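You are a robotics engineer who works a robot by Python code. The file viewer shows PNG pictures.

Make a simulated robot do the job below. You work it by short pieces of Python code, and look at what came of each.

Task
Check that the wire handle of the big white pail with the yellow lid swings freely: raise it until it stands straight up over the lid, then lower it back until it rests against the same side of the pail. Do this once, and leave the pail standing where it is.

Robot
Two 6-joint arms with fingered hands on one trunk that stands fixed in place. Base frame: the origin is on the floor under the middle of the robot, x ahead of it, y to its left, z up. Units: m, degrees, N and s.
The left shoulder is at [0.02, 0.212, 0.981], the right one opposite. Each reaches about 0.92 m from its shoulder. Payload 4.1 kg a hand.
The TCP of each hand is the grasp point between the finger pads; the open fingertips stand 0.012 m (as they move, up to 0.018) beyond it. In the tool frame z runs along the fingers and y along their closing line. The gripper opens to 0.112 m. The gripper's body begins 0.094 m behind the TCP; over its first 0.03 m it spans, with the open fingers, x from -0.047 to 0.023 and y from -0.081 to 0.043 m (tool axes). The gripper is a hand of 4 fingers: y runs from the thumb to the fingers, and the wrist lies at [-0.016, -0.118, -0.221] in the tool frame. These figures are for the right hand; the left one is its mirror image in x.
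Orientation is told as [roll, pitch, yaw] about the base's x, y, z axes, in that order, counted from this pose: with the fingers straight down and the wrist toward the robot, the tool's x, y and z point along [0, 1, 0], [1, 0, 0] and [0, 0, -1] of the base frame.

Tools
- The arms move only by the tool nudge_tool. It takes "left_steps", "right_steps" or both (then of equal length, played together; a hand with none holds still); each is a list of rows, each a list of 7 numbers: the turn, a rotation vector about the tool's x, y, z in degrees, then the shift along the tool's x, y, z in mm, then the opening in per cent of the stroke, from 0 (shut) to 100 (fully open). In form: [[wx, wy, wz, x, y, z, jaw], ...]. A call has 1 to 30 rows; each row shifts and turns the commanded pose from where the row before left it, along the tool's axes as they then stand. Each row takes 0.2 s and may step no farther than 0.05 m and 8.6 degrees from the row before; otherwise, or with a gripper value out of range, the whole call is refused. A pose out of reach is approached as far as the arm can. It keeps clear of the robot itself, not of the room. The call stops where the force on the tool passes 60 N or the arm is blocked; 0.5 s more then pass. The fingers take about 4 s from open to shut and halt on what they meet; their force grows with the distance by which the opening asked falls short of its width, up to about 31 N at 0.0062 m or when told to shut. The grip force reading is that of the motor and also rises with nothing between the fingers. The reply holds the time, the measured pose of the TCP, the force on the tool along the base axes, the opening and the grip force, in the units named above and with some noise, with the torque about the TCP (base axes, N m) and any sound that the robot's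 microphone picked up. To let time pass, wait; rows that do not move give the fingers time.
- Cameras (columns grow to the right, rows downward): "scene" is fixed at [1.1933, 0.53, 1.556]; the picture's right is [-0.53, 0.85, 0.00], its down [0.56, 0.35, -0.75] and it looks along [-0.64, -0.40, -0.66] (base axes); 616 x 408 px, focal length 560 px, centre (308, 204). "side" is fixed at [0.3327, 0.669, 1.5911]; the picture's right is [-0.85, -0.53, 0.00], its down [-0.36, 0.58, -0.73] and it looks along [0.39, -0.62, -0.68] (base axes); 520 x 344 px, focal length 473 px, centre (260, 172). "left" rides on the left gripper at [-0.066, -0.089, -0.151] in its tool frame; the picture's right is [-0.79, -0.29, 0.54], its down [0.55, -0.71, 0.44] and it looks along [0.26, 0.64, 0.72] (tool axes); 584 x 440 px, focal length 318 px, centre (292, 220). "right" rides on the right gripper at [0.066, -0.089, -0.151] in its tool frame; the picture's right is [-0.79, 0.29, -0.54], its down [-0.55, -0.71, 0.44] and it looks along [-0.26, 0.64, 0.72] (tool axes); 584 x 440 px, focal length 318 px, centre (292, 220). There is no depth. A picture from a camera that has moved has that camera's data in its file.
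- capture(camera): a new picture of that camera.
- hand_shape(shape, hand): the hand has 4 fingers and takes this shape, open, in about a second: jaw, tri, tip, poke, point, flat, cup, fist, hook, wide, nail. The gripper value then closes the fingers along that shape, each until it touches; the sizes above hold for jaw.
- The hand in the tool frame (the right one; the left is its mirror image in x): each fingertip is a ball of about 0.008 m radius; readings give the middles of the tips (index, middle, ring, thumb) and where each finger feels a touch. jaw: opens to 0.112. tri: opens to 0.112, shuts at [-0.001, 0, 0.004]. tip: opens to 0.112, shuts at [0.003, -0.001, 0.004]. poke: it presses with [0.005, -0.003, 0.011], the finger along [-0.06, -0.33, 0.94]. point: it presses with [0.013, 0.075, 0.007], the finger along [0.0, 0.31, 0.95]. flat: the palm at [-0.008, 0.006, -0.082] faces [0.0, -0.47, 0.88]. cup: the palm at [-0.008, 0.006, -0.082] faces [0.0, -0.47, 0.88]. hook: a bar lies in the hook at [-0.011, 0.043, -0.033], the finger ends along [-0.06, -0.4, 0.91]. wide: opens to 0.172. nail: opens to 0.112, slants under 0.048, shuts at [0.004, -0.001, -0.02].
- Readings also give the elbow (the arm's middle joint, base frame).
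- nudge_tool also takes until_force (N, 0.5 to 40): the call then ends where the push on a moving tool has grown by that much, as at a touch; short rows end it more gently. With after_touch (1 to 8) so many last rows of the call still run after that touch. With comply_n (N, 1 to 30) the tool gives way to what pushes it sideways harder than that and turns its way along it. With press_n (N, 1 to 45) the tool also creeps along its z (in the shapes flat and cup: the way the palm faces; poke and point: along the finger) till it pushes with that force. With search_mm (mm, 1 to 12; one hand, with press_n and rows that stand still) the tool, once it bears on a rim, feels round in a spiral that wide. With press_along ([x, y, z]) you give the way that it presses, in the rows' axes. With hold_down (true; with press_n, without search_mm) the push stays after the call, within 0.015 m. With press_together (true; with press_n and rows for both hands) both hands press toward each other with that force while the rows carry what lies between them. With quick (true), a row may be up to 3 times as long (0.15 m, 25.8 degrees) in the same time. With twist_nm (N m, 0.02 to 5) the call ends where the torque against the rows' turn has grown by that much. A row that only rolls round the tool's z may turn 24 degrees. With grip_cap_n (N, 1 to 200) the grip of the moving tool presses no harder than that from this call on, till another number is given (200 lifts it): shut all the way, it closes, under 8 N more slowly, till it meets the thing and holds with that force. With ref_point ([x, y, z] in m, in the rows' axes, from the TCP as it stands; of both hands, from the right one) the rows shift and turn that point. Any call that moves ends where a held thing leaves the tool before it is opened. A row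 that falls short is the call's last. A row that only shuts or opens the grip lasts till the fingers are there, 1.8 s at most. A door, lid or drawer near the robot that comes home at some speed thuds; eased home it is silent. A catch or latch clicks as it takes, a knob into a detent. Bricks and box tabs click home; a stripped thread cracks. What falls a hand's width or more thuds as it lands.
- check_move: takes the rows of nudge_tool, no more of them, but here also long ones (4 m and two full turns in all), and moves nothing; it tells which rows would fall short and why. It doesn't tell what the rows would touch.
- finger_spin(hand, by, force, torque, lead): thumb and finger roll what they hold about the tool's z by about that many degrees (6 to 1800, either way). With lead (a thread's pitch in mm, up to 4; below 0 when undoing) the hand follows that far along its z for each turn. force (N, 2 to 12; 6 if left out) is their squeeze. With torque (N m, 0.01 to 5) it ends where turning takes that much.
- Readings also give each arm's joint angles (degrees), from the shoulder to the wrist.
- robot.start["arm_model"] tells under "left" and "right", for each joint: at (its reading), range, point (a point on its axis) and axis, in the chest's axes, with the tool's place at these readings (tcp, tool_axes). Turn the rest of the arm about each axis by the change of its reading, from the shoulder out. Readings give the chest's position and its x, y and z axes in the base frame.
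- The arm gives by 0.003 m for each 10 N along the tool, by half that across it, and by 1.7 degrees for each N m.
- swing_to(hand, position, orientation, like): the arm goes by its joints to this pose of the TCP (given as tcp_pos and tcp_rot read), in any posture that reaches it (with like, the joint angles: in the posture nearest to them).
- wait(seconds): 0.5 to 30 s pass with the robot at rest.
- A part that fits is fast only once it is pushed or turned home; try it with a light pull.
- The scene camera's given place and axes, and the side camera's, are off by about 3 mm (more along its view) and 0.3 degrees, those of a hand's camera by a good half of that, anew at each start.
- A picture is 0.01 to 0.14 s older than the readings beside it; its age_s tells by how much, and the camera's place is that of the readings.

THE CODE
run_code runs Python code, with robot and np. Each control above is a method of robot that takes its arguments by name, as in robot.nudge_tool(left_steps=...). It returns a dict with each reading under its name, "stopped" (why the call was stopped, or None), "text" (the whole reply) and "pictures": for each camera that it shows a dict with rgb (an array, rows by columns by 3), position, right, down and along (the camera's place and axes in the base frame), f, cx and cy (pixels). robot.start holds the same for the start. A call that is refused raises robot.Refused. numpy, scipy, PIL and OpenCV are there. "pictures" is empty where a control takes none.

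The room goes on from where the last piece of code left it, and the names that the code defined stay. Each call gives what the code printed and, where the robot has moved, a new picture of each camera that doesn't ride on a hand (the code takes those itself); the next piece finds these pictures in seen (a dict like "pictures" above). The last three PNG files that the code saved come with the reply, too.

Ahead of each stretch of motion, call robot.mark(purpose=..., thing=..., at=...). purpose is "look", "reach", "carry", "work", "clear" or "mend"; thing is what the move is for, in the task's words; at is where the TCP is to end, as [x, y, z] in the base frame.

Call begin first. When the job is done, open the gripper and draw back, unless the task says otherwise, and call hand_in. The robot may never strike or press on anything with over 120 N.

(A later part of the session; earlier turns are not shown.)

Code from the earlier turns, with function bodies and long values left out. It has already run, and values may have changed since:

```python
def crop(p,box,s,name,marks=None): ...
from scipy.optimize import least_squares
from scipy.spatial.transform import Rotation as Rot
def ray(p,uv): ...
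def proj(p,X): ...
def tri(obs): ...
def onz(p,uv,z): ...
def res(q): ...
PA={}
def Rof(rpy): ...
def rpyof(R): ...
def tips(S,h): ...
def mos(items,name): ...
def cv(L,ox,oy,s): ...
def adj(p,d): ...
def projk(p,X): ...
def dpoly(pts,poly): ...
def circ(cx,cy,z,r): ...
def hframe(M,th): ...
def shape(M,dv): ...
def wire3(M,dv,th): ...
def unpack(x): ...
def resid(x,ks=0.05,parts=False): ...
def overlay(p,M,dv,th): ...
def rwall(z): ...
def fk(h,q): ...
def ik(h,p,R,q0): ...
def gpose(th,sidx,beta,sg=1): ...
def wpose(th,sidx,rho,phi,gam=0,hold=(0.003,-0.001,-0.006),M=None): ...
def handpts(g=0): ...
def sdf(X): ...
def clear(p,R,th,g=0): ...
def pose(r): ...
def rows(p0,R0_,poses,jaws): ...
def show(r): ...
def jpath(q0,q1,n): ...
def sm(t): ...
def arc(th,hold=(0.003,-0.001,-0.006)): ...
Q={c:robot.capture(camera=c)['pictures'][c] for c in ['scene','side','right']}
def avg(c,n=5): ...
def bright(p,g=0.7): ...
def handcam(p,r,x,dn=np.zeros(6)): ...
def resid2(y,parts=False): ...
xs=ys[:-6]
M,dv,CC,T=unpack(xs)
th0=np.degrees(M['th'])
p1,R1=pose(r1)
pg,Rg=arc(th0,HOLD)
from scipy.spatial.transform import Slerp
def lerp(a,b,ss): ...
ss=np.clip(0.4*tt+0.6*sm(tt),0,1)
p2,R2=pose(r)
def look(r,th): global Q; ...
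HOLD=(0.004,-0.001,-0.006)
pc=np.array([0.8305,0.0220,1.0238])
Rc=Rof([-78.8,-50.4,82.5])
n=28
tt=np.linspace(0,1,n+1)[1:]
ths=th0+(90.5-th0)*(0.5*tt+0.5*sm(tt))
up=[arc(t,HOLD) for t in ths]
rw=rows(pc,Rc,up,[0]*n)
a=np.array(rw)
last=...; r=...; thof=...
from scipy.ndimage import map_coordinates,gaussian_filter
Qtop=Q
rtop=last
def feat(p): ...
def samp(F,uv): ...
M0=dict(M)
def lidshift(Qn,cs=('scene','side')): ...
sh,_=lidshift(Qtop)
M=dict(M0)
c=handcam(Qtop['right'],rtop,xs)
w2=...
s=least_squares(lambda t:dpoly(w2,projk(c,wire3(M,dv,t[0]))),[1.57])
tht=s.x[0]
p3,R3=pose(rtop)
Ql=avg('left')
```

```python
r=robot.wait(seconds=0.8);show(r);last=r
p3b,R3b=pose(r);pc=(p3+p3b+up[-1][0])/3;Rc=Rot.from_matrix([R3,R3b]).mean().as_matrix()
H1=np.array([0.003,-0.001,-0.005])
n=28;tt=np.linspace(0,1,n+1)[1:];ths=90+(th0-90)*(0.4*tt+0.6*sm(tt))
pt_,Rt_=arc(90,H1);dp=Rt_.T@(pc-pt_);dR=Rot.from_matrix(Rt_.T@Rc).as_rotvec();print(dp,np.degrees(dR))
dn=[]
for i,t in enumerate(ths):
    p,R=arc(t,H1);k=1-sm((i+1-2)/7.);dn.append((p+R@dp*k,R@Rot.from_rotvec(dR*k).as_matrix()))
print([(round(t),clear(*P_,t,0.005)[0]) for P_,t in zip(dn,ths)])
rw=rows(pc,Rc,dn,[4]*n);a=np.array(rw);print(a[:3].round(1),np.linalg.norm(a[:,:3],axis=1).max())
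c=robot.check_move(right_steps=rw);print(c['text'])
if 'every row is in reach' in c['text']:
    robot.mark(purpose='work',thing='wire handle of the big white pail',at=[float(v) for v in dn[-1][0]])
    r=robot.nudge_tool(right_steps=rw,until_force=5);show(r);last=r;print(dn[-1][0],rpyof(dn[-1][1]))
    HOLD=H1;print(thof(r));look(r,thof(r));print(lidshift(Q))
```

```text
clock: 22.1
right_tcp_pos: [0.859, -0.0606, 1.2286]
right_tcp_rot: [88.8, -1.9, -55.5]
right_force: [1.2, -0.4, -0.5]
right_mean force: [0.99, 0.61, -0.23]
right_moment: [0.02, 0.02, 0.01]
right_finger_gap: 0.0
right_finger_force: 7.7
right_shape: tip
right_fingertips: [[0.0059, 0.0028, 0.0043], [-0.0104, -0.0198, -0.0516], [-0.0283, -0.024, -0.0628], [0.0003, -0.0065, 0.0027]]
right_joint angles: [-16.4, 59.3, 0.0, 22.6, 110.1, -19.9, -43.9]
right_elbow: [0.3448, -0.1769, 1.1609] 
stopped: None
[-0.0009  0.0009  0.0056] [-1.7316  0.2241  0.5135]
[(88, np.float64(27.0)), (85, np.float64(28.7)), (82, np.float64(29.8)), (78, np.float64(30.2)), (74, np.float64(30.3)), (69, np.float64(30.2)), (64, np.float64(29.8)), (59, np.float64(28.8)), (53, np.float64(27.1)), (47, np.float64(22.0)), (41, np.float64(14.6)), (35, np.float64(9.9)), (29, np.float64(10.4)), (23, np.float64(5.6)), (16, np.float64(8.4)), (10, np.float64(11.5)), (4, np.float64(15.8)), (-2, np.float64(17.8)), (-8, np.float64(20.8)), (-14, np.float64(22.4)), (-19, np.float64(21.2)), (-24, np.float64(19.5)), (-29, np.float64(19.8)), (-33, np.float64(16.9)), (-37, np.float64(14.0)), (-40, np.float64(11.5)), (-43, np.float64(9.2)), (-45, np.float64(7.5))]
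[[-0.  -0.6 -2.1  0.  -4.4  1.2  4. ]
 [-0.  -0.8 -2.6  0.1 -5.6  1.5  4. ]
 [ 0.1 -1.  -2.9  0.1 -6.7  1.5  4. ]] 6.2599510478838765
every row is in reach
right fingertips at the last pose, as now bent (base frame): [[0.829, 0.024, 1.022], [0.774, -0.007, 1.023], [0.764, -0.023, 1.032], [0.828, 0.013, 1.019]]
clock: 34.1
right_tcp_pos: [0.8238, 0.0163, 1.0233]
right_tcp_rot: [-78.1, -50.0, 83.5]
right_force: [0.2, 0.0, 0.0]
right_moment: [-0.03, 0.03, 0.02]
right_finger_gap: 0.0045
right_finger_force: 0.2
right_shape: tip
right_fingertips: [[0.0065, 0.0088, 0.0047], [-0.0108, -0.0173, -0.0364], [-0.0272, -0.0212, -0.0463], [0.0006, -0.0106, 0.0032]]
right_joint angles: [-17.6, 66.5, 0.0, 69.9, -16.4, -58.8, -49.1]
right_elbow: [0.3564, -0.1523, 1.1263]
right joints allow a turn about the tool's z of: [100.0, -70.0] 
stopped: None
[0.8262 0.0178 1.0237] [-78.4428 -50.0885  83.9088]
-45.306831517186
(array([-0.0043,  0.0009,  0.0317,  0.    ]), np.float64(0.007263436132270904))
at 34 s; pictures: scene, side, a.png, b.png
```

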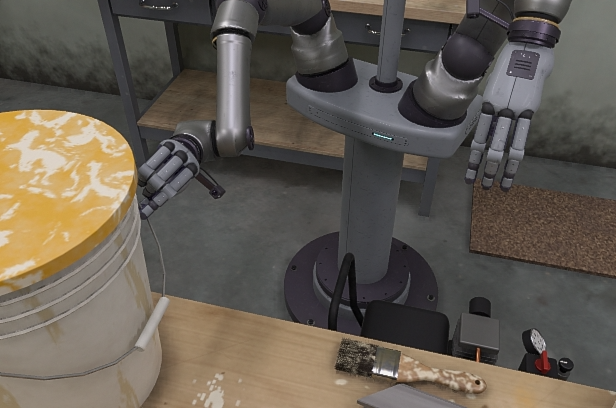

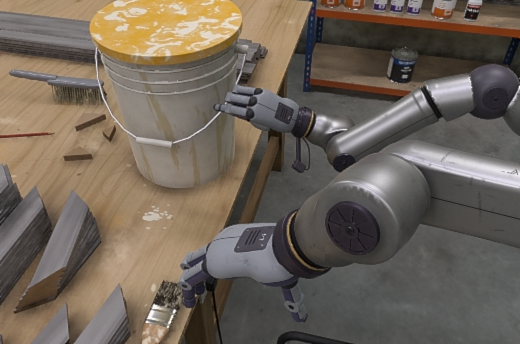

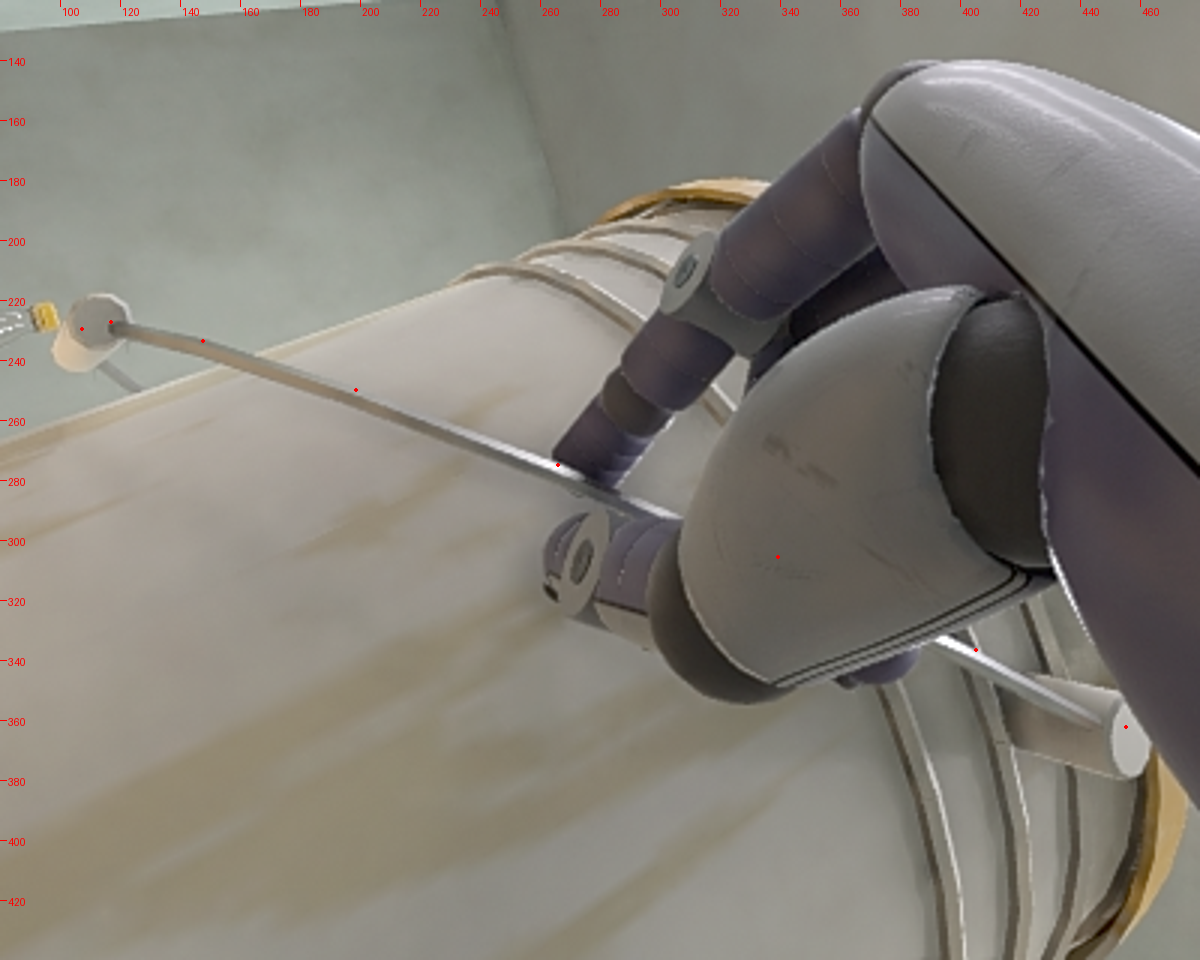

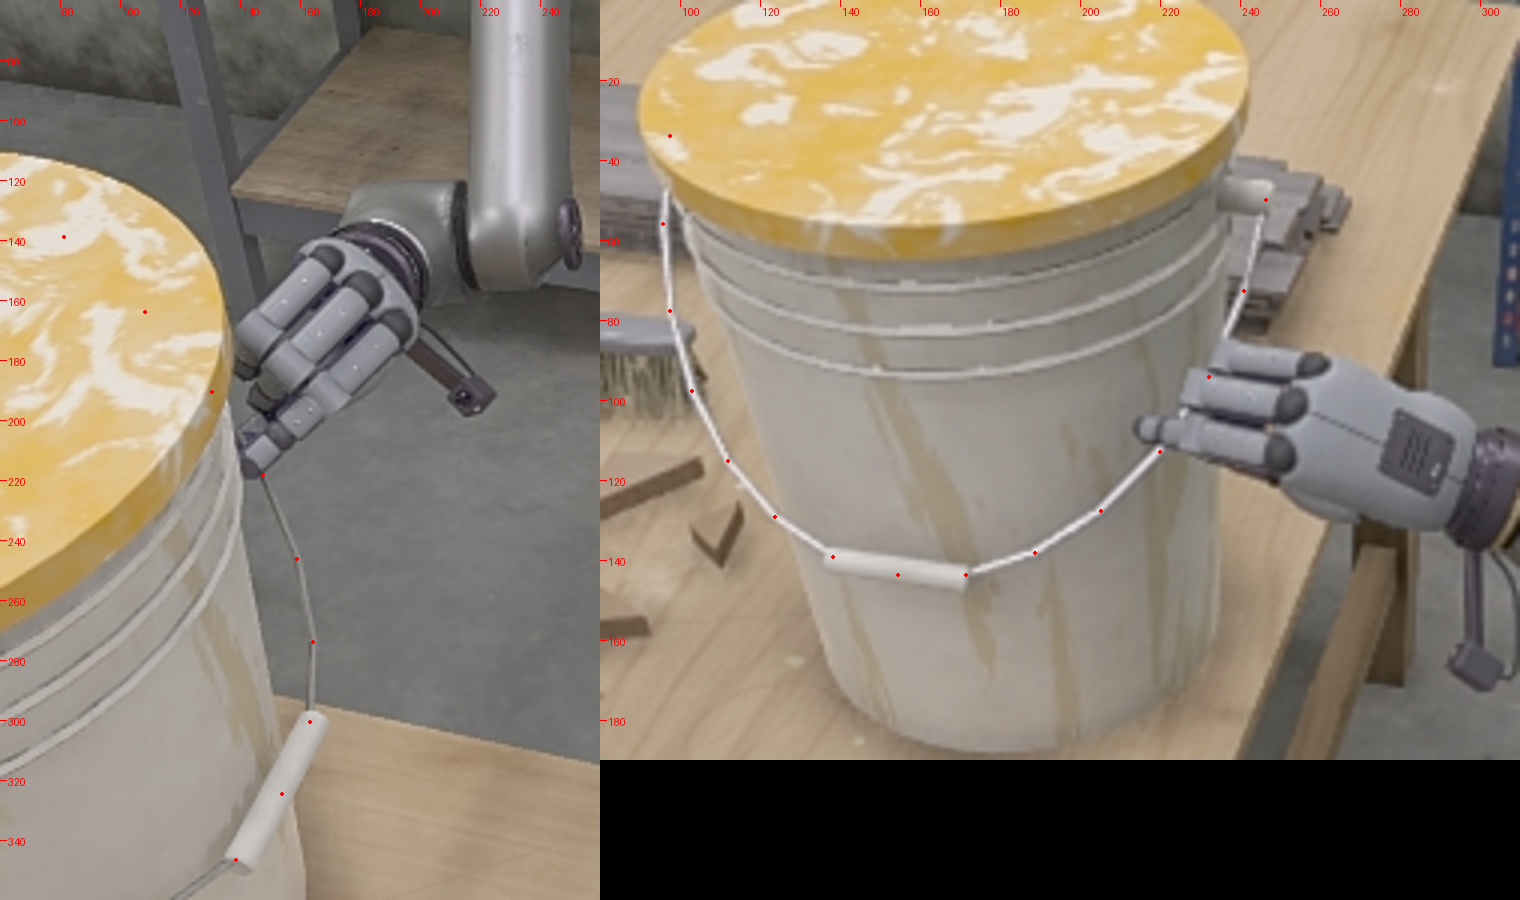

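```python
p4,R4=pose(last)
zs=[0,0,-2,-5,-8,-10,-12,-13,-13,-13,-12,-11,-10,-8,-7,-5,-4,-3,-2,-1]
jw=np.linspace(10,100,len(zs))
rw=[[0,0,0,0,0,float(z),float(j)] for z,j in zip(zs,jw)]
print([clear(p4+R4[:,2]*d/1000,R4,th0,j*.00112)[0] for d,j in zip(np.cumsum(zs),jw)])
c=robot.check_move(right_steps=rw);print(c['text'])
if 'every row is in reach' in c['text']:
    robot.mark(purpose='clear',thing='wire handle of the big white pail',at=[float(v) for v in p4+R4[:,2]*sum(zs)/1000])
    r=robot.nudge_tool(right_steps=rw);show(r);last=r
    look(r,th0);print(lidshift(Q))
```

```text
[np.float64(9.6), np.float64(9.6), np.float64(11.6), np.float64(16.5), np.float64(24.3), np.float64(34.2), np.float64(46.1), np.float64(59.0), np.float64(70.0), np.float64(81.5), np.float64(92.4), np.float64(102.6), np.float64(112.0), np.float64(119.7), np.float64(126.4), np.float64(131.3), np.float64(135.2), np.float64(138.1), np.float64(140.1), np.float64(141.2)]
every row is in reach
right fingertips at the last pose, as now bent (base frame): [[0.692, 0.022, 1.045], [0.651, -0.01, 1.042], [0.644, -0.026, 1.05], [0.69, 0.004, 1.033]]
clock: 39.0
right_tcp_pos: [0.6882, 0.0116, 1.0435]
right_tcp_rot: [-78.1, -50.0, 83.4]
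right_force: [0.8, -0.4, 1.1]
right_moment: [-0.01, 0.05, 0.02]
right_finger_gap: 0.1067
right_finger_force: 0.1
right_shape: tip
right_fingertips: [[0.0117, 0.0624, 0.0039], [-0.0107, -0.0161, -0.0349], [-0.0272, -0.0212, -0.0463], [0.0013, -0.0641, 0.0019]]
right_joint angles: [-23.0, 49.9, 0.0, 108.4, -8.7, -79.5, -57.1]
right_elbow: [0.3082, -0.1669, 1.2204]
right joints allow a turn about the tool's z of: [250.0, -80.0] 
stopped: None
(array([-0.0043,  0.0009,  0.0317,  0.    ]), np.float64(0.00731416453213699))
at 39 s; pictures: scene, side, a.png, b.png
```

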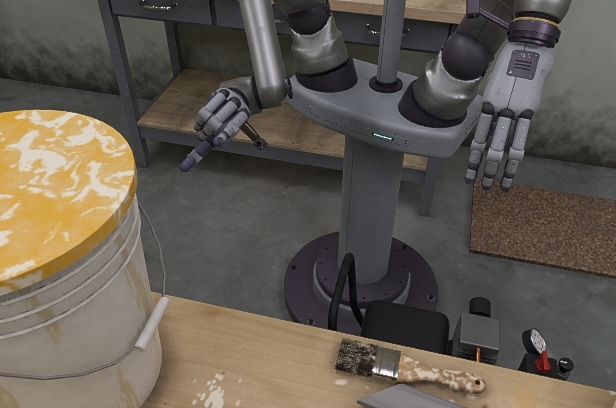

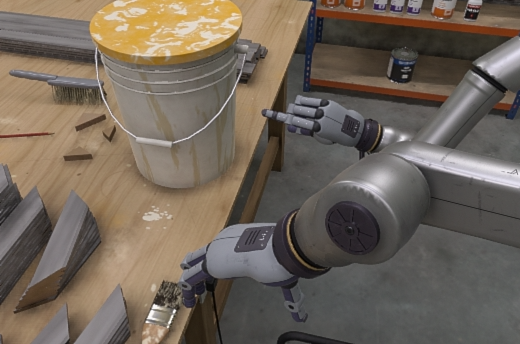

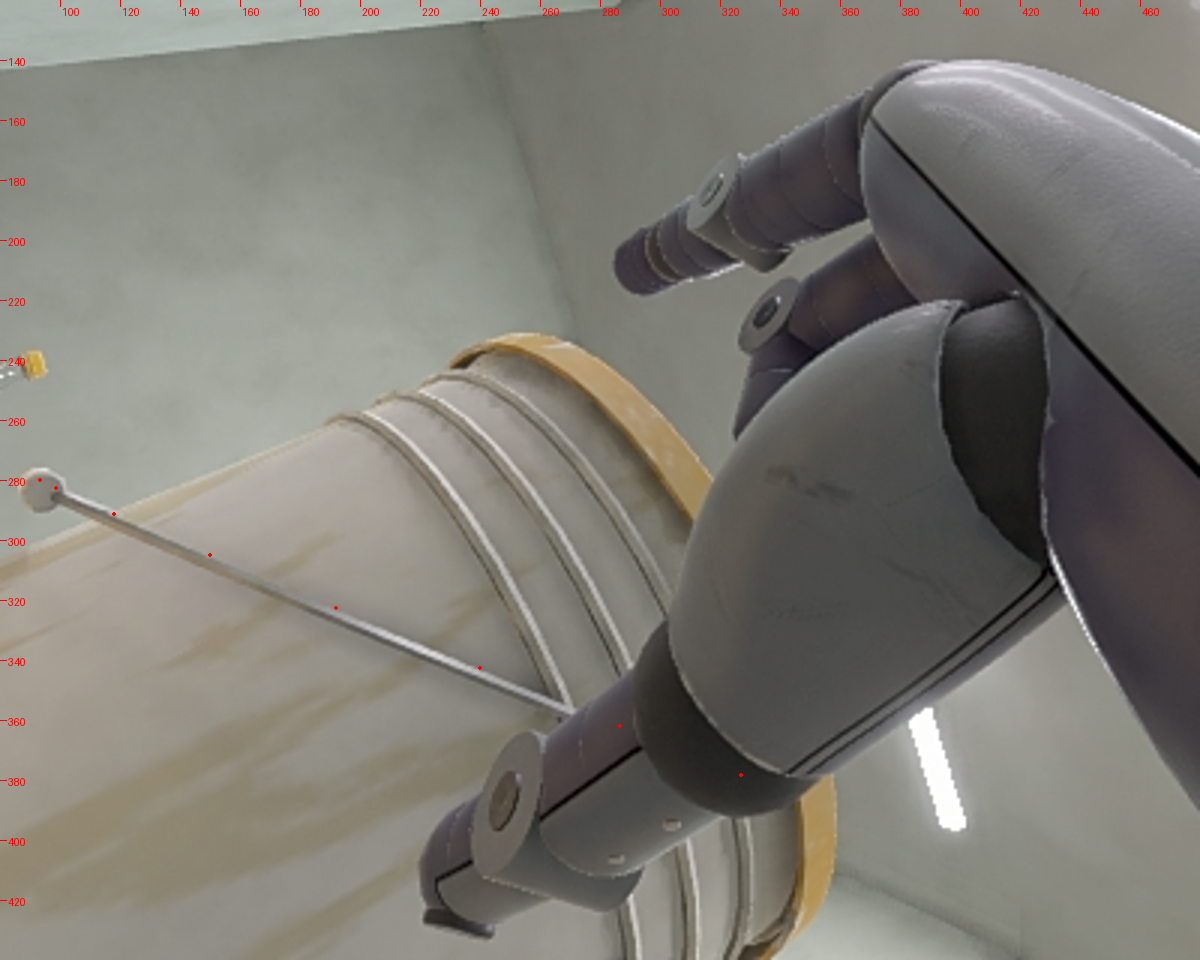

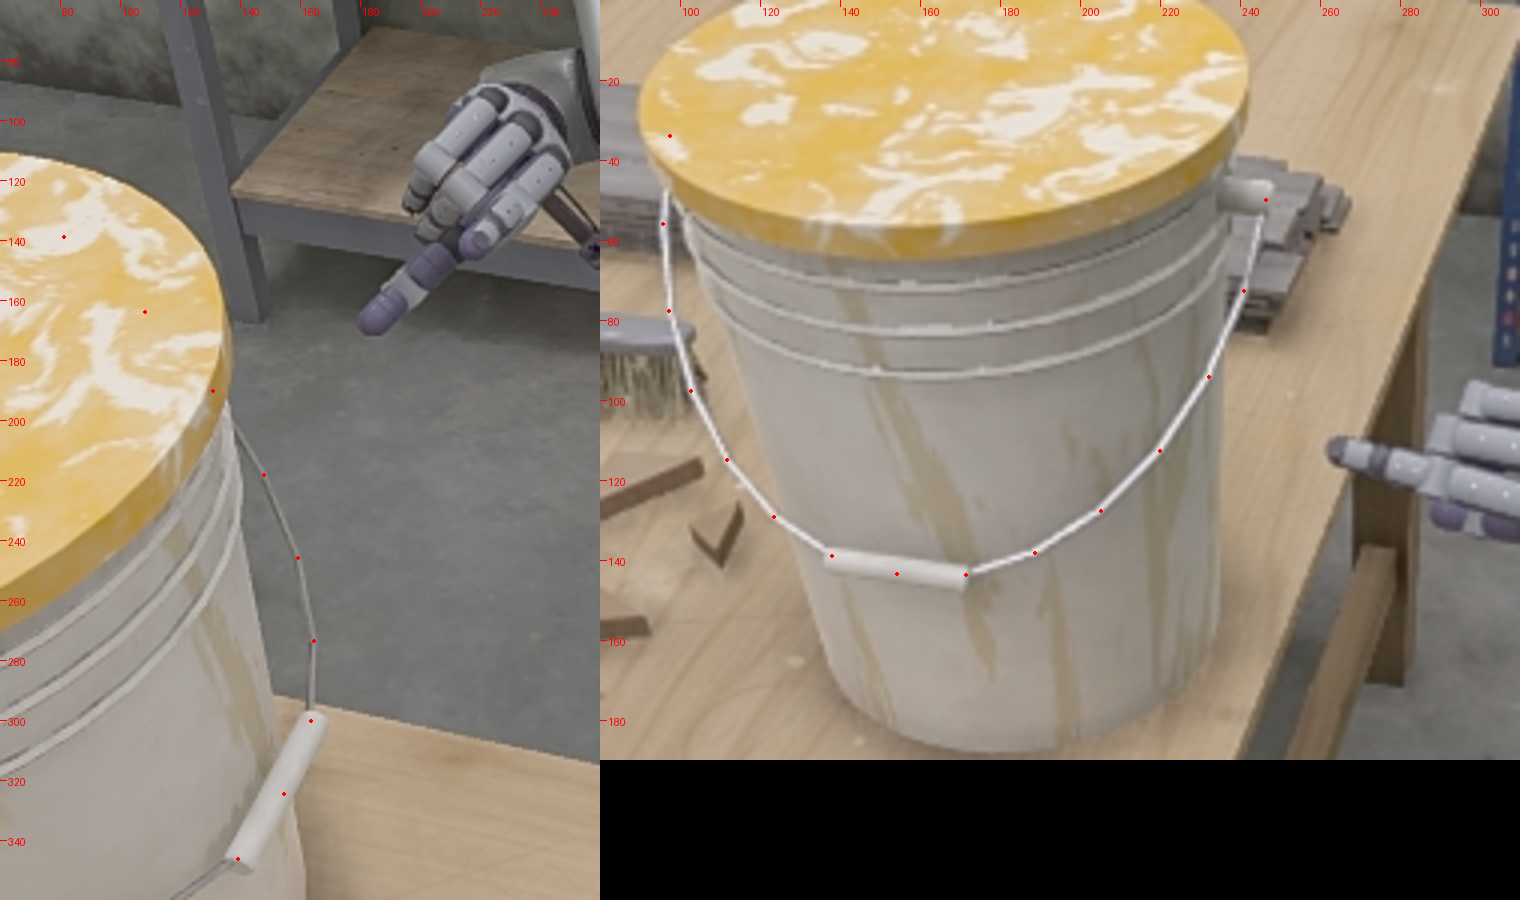

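Request:
hand_in()

```text
Handed in.
```

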